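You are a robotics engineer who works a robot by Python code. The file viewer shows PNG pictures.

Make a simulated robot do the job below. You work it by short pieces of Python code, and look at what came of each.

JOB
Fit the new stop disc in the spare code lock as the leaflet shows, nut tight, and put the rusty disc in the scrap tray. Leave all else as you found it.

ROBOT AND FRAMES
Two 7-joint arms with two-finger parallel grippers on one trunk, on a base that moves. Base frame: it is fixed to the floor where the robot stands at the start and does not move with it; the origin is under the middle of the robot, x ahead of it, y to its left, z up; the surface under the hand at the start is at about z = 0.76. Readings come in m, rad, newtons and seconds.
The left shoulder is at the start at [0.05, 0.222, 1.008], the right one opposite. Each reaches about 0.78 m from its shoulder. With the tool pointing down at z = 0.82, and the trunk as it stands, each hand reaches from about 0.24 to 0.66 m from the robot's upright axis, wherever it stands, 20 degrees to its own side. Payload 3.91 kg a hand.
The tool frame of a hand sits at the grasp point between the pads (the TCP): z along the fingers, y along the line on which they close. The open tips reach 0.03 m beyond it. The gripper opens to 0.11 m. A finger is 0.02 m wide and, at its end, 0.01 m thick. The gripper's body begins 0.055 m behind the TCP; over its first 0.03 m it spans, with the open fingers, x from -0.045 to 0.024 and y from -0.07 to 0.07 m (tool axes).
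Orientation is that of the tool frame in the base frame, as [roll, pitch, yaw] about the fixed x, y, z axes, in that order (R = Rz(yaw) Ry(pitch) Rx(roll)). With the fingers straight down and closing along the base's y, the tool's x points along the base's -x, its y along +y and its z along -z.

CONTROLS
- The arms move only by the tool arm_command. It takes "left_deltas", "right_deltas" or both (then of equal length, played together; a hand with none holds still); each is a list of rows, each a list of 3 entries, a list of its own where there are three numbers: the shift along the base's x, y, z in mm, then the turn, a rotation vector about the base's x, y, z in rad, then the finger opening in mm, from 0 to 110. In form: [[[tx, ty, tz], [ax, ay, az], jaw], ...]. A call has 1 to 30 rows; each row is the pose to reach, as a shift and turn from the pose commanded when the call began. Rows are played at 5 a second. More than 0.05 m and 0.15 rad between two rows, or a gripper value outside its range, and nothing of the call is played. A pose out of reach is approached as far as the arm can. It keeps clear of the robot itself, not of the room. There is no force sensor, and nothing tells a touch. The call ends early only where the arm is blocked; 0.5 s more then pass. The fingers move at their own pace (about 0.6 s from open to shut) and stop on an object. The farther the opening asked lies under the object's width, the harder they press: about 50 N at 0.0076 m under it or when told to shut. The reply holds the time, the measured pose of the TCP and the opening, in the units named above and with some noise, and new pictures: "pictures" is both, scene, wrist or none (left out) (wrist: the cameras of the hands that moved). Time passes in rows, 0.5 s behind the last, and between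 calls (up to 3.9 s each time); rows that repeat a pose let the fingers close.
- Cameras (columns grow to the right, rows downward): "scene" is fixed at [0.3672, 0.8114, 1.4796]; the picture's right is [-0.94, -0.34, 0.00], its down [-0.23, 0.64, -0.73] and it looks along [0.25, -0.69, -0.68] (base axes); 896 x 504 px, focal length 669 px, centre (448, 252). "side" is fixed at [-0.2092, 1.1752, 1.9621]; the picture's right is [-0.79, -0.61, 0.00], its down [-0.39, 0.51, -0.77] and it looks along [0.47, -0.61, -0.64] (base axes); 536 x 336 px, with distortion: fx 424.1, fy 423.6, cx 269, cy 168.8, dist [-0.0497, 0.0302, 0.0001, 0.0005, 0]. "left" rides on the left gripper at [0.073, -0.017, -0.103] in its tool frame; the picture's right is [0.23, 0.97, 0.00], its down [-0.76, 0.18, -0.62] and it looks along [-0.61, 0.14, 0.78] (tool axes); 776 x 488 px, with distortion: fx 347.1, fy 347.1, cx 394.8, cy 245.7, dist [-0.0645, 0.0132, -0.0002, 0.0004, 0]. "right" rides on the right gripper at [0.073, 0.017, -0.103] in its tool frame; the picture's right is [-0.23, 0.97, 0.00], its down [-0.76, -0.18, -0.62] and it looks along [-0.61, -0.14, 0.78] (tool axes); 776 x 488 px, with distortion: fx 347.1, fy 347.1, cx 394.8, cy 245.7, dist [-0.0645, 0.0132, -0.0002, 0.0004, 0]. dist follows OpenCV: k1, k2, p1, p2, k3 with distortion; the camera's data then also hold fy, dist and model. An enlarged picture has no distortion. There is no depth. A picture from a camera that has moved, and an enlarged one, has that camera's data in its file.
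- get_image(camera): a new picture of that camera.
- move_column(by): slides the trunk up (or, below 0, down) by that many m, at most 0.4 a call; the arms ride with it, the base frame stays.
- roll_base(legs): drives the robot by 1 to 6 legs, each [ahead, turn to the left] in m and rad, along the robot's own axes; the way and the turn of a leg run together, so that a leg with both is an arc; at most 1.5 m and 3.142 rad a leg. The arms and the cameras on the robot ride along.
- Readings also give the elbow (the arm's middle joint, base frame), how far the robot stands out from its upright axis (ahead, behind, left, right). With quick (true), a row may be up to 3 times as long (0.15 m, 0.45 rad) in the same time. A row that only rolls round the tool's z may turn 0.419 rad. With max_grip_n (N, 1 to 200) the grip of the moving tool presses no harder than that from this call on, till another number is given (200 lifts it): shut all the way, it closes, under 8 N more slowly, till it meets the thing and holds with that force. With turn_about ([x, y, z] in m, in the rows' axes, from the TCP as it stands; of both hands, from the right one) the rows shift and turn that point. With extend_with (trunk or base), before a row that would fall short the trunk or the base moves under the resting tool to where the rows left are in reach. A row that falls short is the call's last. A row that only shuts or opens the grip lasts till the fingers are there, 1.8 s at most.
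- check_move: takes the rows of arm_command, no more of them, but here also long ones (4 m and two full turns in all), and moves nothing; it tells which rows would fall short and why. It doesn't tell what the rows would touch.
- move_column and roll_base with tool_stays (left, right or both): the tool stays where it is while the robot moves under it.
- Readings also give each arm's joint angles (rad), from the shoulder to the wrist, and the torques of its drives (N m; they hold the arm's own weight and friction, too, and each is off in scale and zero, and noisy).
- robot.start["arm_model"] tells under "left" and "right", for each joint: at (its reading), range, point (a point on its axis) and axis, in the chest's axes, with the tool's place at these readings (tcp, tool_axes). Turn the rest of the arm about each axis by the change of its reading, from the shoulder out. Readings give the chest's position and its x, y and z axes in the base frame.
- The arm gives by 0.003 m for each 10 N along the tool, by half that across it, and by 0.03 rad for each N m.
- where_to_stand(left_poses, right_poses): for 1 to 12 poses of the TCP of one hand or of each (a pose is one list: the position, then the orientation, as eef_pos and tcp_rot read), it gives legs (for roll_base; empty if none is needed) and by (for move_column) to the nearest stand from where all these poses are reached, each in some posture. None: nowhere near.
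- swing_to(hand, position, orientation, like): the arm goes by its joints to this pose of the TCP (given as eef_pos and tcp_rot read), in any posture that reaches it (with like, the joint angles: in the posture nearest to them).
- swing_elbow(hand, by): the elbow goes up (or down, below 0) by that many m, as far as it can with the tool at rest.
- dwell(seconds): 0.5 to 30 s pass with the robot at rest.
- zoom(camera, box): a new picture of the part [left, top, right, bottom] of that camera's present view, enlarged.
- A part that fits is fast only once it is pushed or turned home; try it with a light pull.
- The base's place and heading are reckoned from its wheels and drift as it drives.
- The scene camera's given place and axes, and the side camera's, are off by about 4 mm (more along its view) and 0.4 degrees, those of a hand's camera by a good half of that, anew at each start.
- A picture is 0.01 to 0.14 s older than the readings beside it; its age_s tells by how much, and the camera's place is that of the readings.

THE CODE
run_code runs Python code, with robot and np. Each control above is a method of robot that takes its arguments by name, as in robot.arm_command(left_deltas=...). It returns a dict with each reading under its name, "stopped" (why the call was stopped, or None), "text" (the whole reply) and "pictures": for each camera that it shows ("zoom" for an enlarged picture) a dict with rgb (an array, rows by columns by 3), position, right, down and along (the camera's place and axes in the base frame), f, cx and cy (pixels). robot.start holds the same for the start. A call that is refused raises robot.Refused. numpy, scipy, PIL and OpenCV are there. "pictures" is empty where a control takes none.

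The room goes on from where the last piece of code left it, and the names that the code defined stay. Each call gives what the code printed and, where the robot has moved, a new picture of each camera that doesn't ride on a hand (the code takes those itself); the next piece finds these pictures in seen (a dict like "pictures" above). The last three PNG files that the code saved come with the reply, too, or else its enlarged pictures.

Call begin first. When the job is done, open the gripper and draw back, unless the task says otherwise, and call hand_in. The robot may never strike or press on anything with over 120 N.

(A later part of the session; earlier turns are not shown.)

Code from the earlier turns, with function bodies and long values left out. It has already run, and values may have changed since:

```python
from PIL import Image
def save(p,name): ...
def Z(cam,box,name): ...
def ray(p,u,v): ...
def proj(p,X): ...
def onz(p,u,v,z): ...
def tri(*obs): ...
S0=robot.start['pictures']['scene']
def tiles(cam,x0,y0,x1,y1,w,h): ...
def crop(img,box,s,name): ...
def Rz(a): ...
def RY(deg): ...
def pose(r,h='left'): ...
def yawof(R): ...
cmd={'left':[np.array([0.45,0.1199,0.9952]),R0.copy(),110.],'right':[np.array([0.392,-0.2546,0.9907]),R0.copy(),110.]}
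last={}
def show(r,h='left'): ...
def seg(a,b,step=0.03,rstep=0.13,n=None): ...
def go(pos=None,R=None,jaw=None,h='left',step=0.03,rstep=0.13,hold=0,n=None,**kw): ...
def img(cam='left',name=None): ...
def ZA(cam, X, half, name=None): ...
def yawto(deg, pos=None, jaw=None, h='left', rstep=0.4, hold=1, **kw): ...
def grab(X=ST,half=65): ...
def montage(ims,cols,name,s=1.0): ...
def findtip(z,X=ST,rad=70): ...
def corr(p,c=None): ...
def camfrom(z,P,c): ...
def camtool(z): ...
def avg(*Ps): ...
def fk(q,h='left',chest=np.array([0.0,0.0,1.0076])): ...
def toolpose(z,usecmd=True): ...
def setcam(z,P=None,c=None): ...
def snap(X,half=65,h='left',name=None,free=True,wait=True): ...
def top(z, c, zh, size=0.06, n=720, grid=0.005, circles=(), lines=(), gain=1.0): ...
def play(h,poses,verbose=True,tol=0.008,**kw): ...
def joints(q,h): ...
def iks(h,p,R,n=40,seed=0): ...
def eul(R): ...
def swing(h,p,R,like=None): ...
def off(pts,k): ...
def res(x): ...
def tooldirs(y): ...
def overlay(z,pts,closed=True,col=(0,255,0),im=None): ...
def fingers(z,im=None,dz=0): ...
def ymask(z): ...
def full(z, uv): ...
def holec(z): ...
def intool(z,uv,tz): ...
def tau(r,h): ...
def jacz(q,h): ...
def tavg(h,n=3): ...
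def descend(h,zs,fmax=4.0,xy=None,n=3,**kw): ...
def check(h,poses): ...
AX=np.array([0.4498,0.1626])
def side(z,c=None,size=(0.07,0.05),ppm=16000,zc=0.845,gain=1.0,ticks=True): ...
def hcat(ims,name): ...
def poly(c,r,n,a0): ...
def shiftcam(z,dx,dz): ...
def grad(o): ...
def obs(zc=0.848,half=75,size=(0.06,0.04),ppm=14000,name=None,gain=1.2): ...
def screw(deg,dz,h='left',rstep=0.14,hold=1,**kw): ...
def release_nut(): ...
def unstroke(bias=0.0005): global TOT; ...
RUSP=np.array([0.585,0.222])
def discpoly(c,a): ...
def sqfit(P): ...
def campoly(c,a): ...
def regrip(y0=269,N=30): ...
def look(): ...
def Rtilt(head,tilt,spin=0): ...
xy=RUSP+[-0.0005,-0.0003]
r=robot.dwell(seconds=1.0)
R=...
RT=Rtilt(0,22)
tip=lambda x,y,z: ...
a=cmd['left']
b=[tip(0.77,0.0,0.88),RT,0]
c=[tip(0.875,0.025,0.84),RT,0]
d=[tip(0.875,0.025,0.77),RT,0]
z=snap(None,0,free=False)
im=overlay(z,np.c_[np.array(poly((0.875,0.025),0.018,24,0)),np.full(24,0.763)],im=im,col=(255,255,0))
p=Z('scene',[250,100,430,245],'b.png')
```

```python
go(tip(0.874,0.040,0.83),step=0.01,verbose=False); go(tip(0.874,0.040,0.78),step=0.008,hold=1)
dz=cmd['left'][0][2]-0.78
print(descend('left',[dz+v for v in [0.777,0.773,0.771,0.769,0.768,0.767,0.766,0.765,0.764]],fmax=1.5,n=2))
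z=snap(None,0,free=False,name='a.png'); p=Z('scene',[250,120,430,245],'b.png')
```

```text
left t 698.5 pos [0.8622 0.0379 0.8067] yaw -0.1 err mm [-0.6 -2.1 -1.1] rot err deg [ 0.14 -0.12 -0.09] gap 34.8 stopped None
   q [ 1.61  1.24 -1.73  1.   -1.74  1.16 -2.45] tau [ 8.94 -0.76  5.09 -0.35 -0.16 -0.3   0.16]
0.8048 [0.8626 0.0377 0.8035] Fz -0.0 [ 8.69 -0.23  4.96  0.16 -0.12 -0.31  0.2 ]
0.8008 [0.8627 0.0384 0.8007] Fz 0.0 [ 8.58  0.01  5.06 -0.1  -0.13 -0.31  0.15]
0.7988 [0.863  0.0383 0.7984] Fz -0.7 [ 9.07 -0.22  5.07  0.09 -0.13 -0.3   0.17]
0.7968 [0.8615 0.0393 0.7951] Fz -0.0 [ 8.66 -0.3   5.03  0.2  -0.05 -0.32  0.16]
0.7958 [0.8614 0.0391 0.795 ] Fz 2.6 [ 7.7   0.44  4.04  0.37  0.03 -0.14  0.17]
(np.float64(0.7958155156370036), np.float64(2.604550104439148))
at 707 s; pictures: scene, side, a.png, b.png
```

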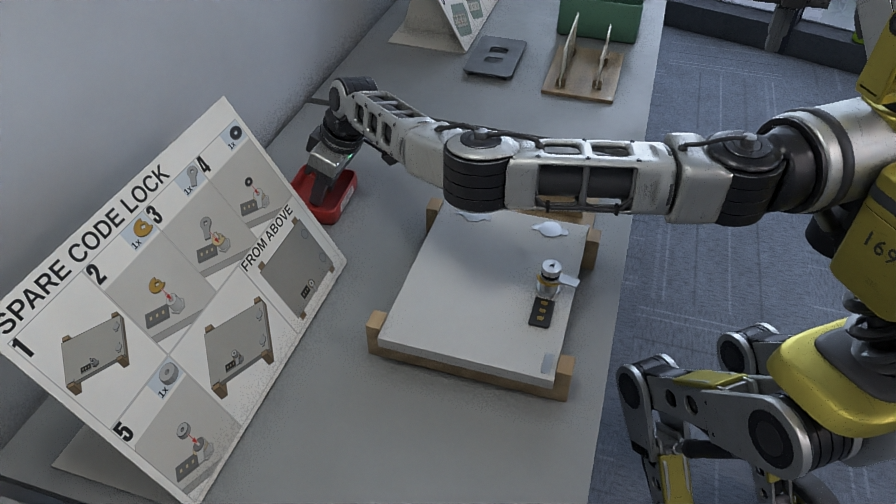

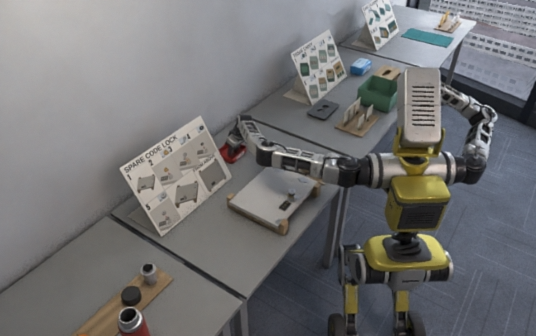

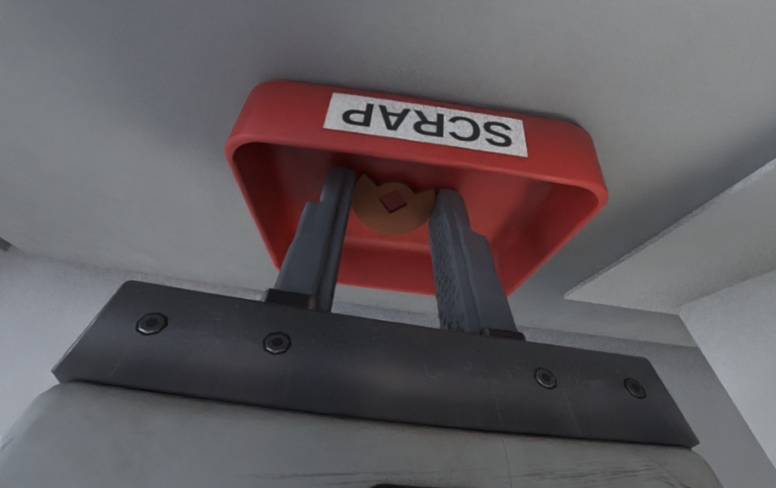

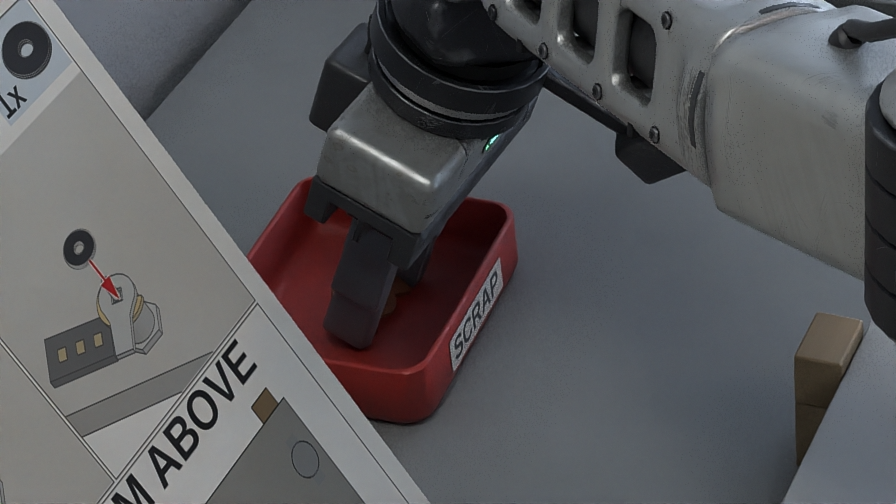

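```python
go(cmd['left'][0]+[0,0,0.0012],verbose=False); go(jaw=48,hold=3,verbose=False)
go(tip(0.874,0.038,0.85),step=0.01,hold=1)
z=snap(None,0,free=False,name='a.png')
go(tip(0.76,0.0,0.90),step=0.025,verbose=False)
p=Z('scene',[270,145,400,245],'b.png')
```

```text
left t 710.7 pos [0.8621 0.0373 0.8771] yaw -0.1 err mm [-0.7 -0.7 -0.7] rot err deg [ 0.14 -0.12 -0.09] gap 47.9 stopped None
   q [ 1.74  1.23 -1.66  1.   -1.79  1.35 -2.49] tau [ 9.07 -1.97  4.44  1.17 -0.18 -0.26  0.22]
at 713 s; pictures: scene, side, a.png, b.png
```

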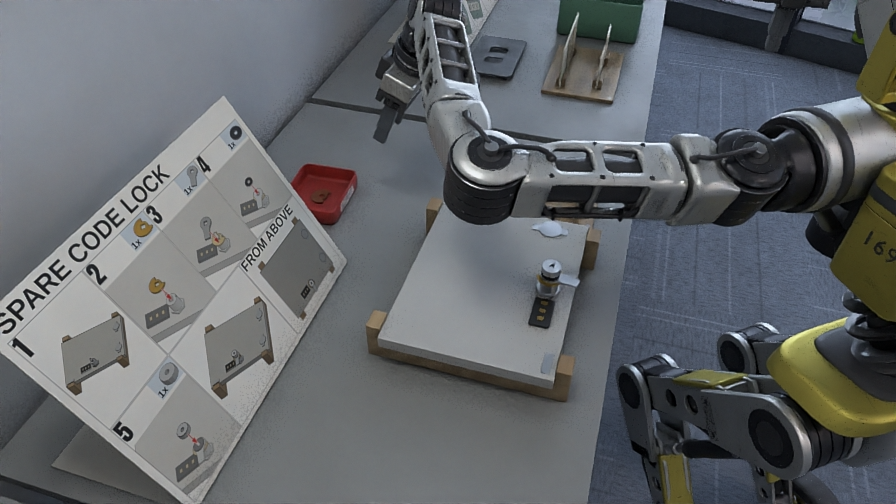

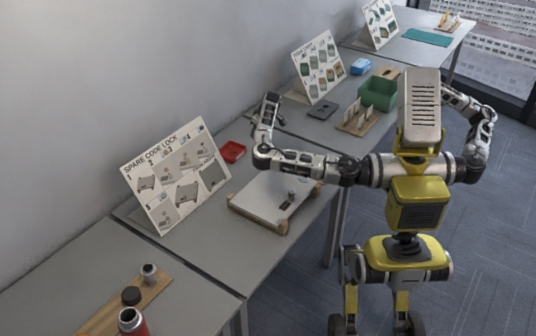

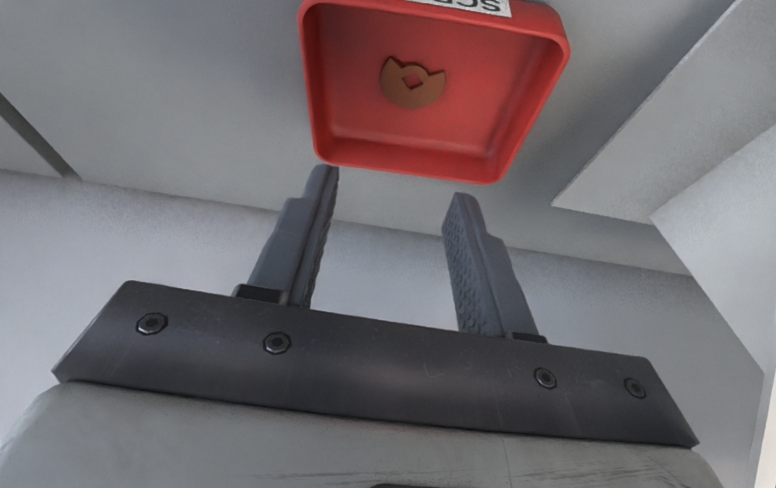

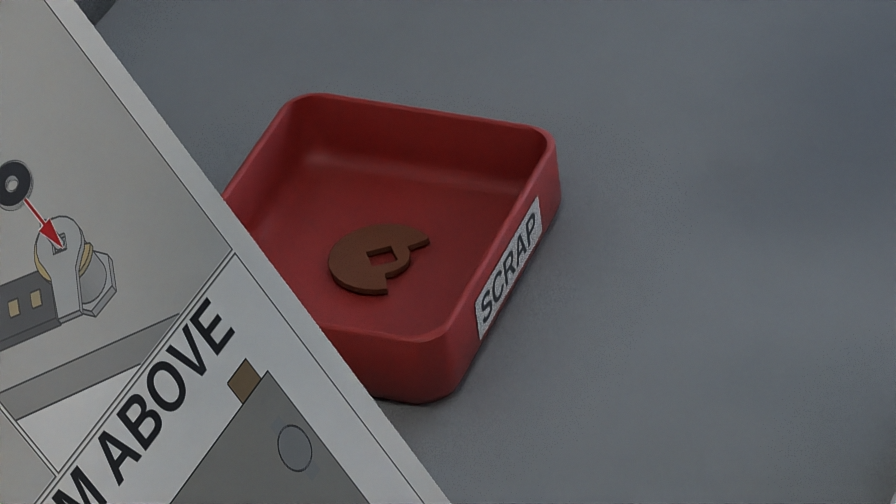

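```python
go([0.57,-0.14,0.97],RY(0),jaw=110,step=0.025,hold=1)
go(jaw=110,h='right',hold=3)
r=robot.roll_base(legs=[[0.0,float(np.radians(50))],[-0.06,0.0]]); print(r['text'])
r=robot.dwell(seconds=3)
for h in ('left','right'):
    p,R=pose(r,h); cmd[h][0]=p; cmd[h][1]=R
go(cmd['left'][0]+[-0.05,0.08,0.01],hold=1)
robot.dwell(seconds=2)
p=Z('scene',[490,245,610,335],'a.png')
s=img('scene'); Image.fromarray(np.clip(np.abs(np.asarray(s['rgb']).astype(int)-np.asarray(S0['rgb']).astype(int))*3,0,255).astype(np.uint8)).save('b.png')
```

```text
left t 715.3 pos [ 0.5694 -0.1415  0.9694] yaw 0.3 err mm [-0.6 -1.5 -0.6] rot err deg [0.15 0.12 0.32] gap 109.7 stopped None
   q [ 1.95  1.01 -1.58  1.68 -1.32  1.86 -1.56] tau [ 8.58 -2.46  5.84 -0.67  0.17 -0.09  0.14]
right t 716.9 pos [ 0.2107 -0.3676  0.9906] yaw 95.0 err mm [0. 0. 0.] rot err deg [0. 0. 0.] gap 109.7 stopped None
   q [ 1.71  0.57 -1.14  1.84 -1.3   2.02  1.97] tau [14.1  -0.5   5.97 -1.43  0.01  0.08 -0.08]
time_s: 720.3
left_eef_pos: [0.4391, 0.2961, 0.9684]
left_tcp_rot: [3.14, -0.001, -2.273]
left_finger_gap: 0.1097
left_joint angles: [1.95, 1.005, -1.576, 1.677, -1.326, 1.862, -1.555]
left_joint torques: [9.7, -2.86, 5.21, -0.32, 0.16, 0.03, 0.16]
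left_elbow: [0.2186, 0.4612, 1.073]
right_eef_pos: [0.3811, -0.1222, 0.9901]
right_tcp_rot: [-3.141, -0.003, -0.62]
right_finger_gap: 0.1097
right_joint angles: [1.714, 0.569, -1.145, 1.841, -1.3, 2.014, 1.97]
right_joint torques: [13.96, -0.58, 6.16, -1.6, 0.05, 0.09, -0.01]
right_elbow: [0.3061, -0.3685, 1.0516]
trunk travel left (down, up): [-0.249, 0.233]
robot x, y, heading: [0.0012, -0.0001, -0.011]
stands out: [0.495, 0.293, 0.525, 0.435]
chest position: [0.0023, 0.0022, 1.0069]
chest axes: [[1.0, -0.0089, 0.0003], [0.0089, 1.0, 0.0], [-0.0003, 0.0, 1.0]]
left t 724.8 pos [0.3898 0.3761 0.9782] yaw 49.8 err mm [ 0.9  0.1 -0.1] rot err deg [-0.07 -0.09  0.  ] gap 109.7 stopped None
   q [ 1.99  1.26 -1.53  1.76 -1.35  1.98 -1.71] tau [ 7.5  -3.25  5.47 -0.11  0.05  0.08  0.1 ]
at 727 s; pictures: scene, side, a.png, b.png
```

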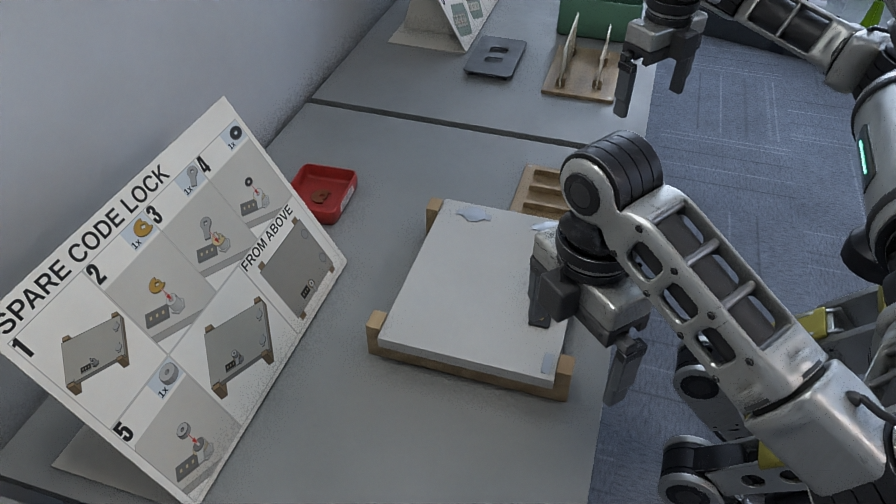

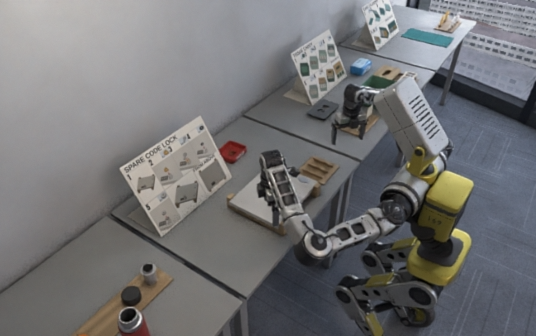

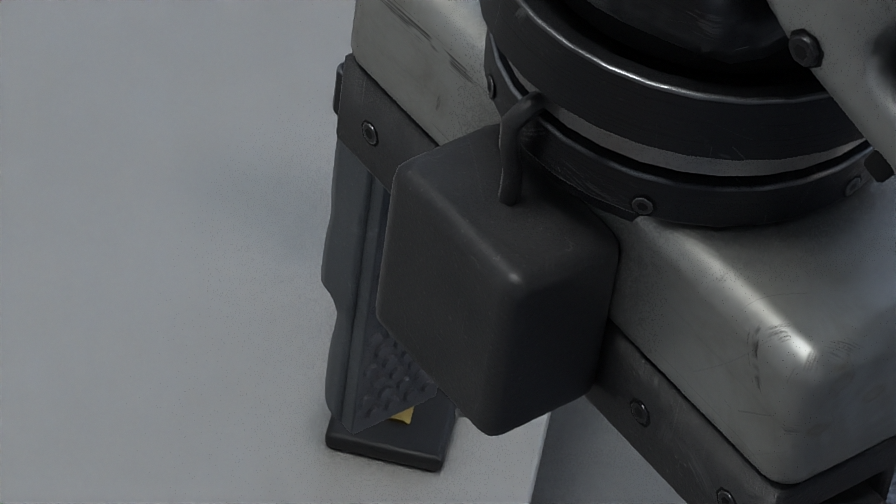

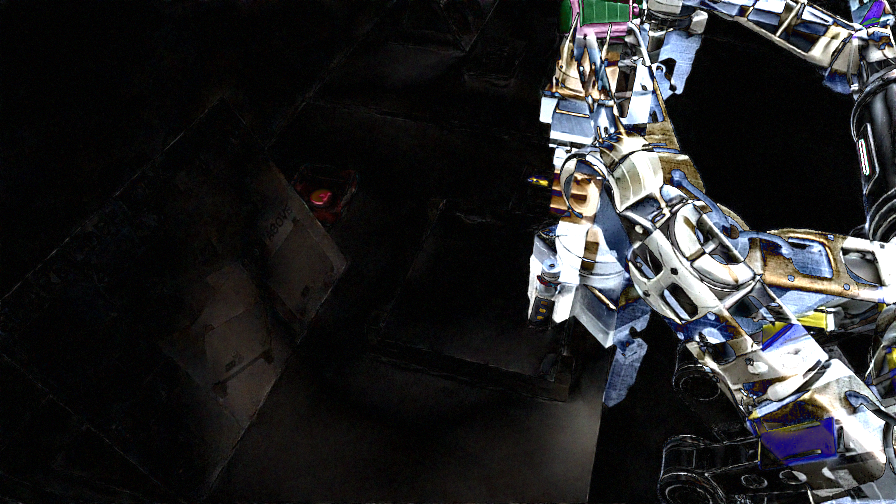

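```python
go([0.45,0.12,0.995],RY(0),hold=2)
p=Z('scene',[490,245,610,335],'a.png')
z=snap([*AX,0.845],65,free=False,name='b.png')
```

```text
left t 729.1 pos [0.4505 0.1203 0.9953] yaw 0.1 err mm [0.5 0.3 0.3] rot err deg [ 0.09 -0.06  0.09] gap 109.7 stopped None
   q [ 1.97  0.54 -1.54  1.55 -1.23  1.8  -2.07] tau [11.38  0.1   5.71 -0.98  0.07 -0.06  0.28]
at 730 s; pictures: scene, side, a.png, b.png
```

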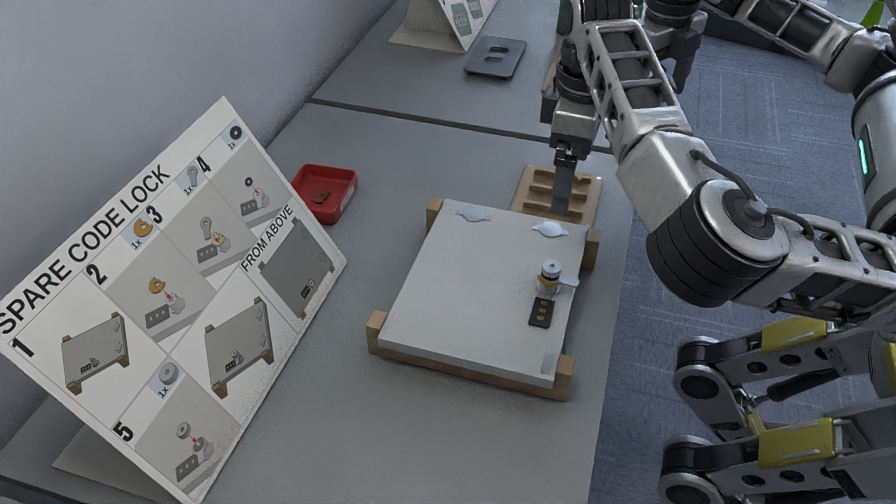

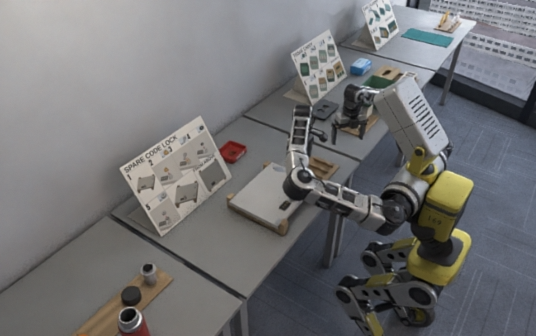

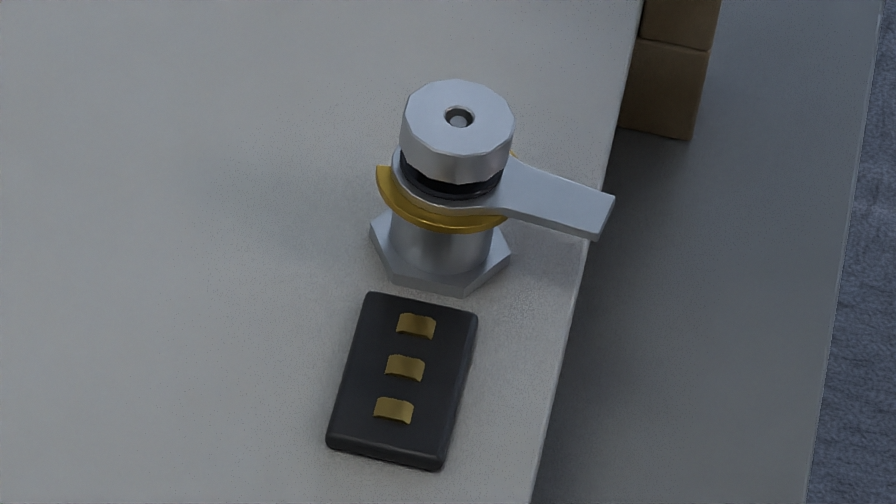

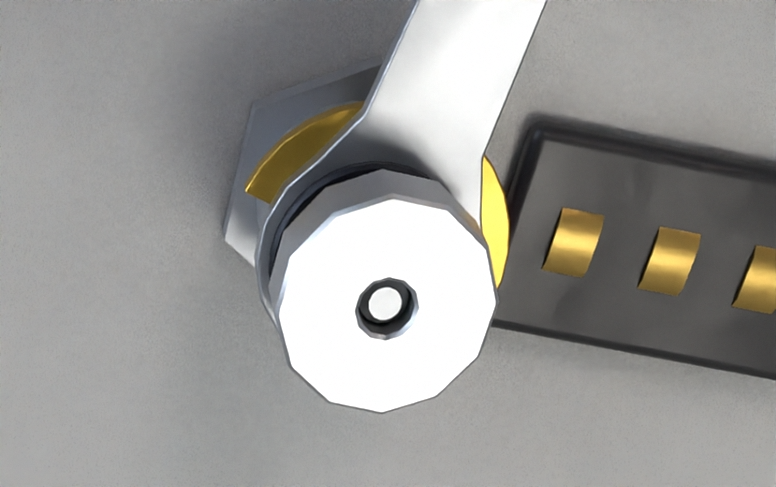

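Request:
hand_in()

```text
Handed in.
```

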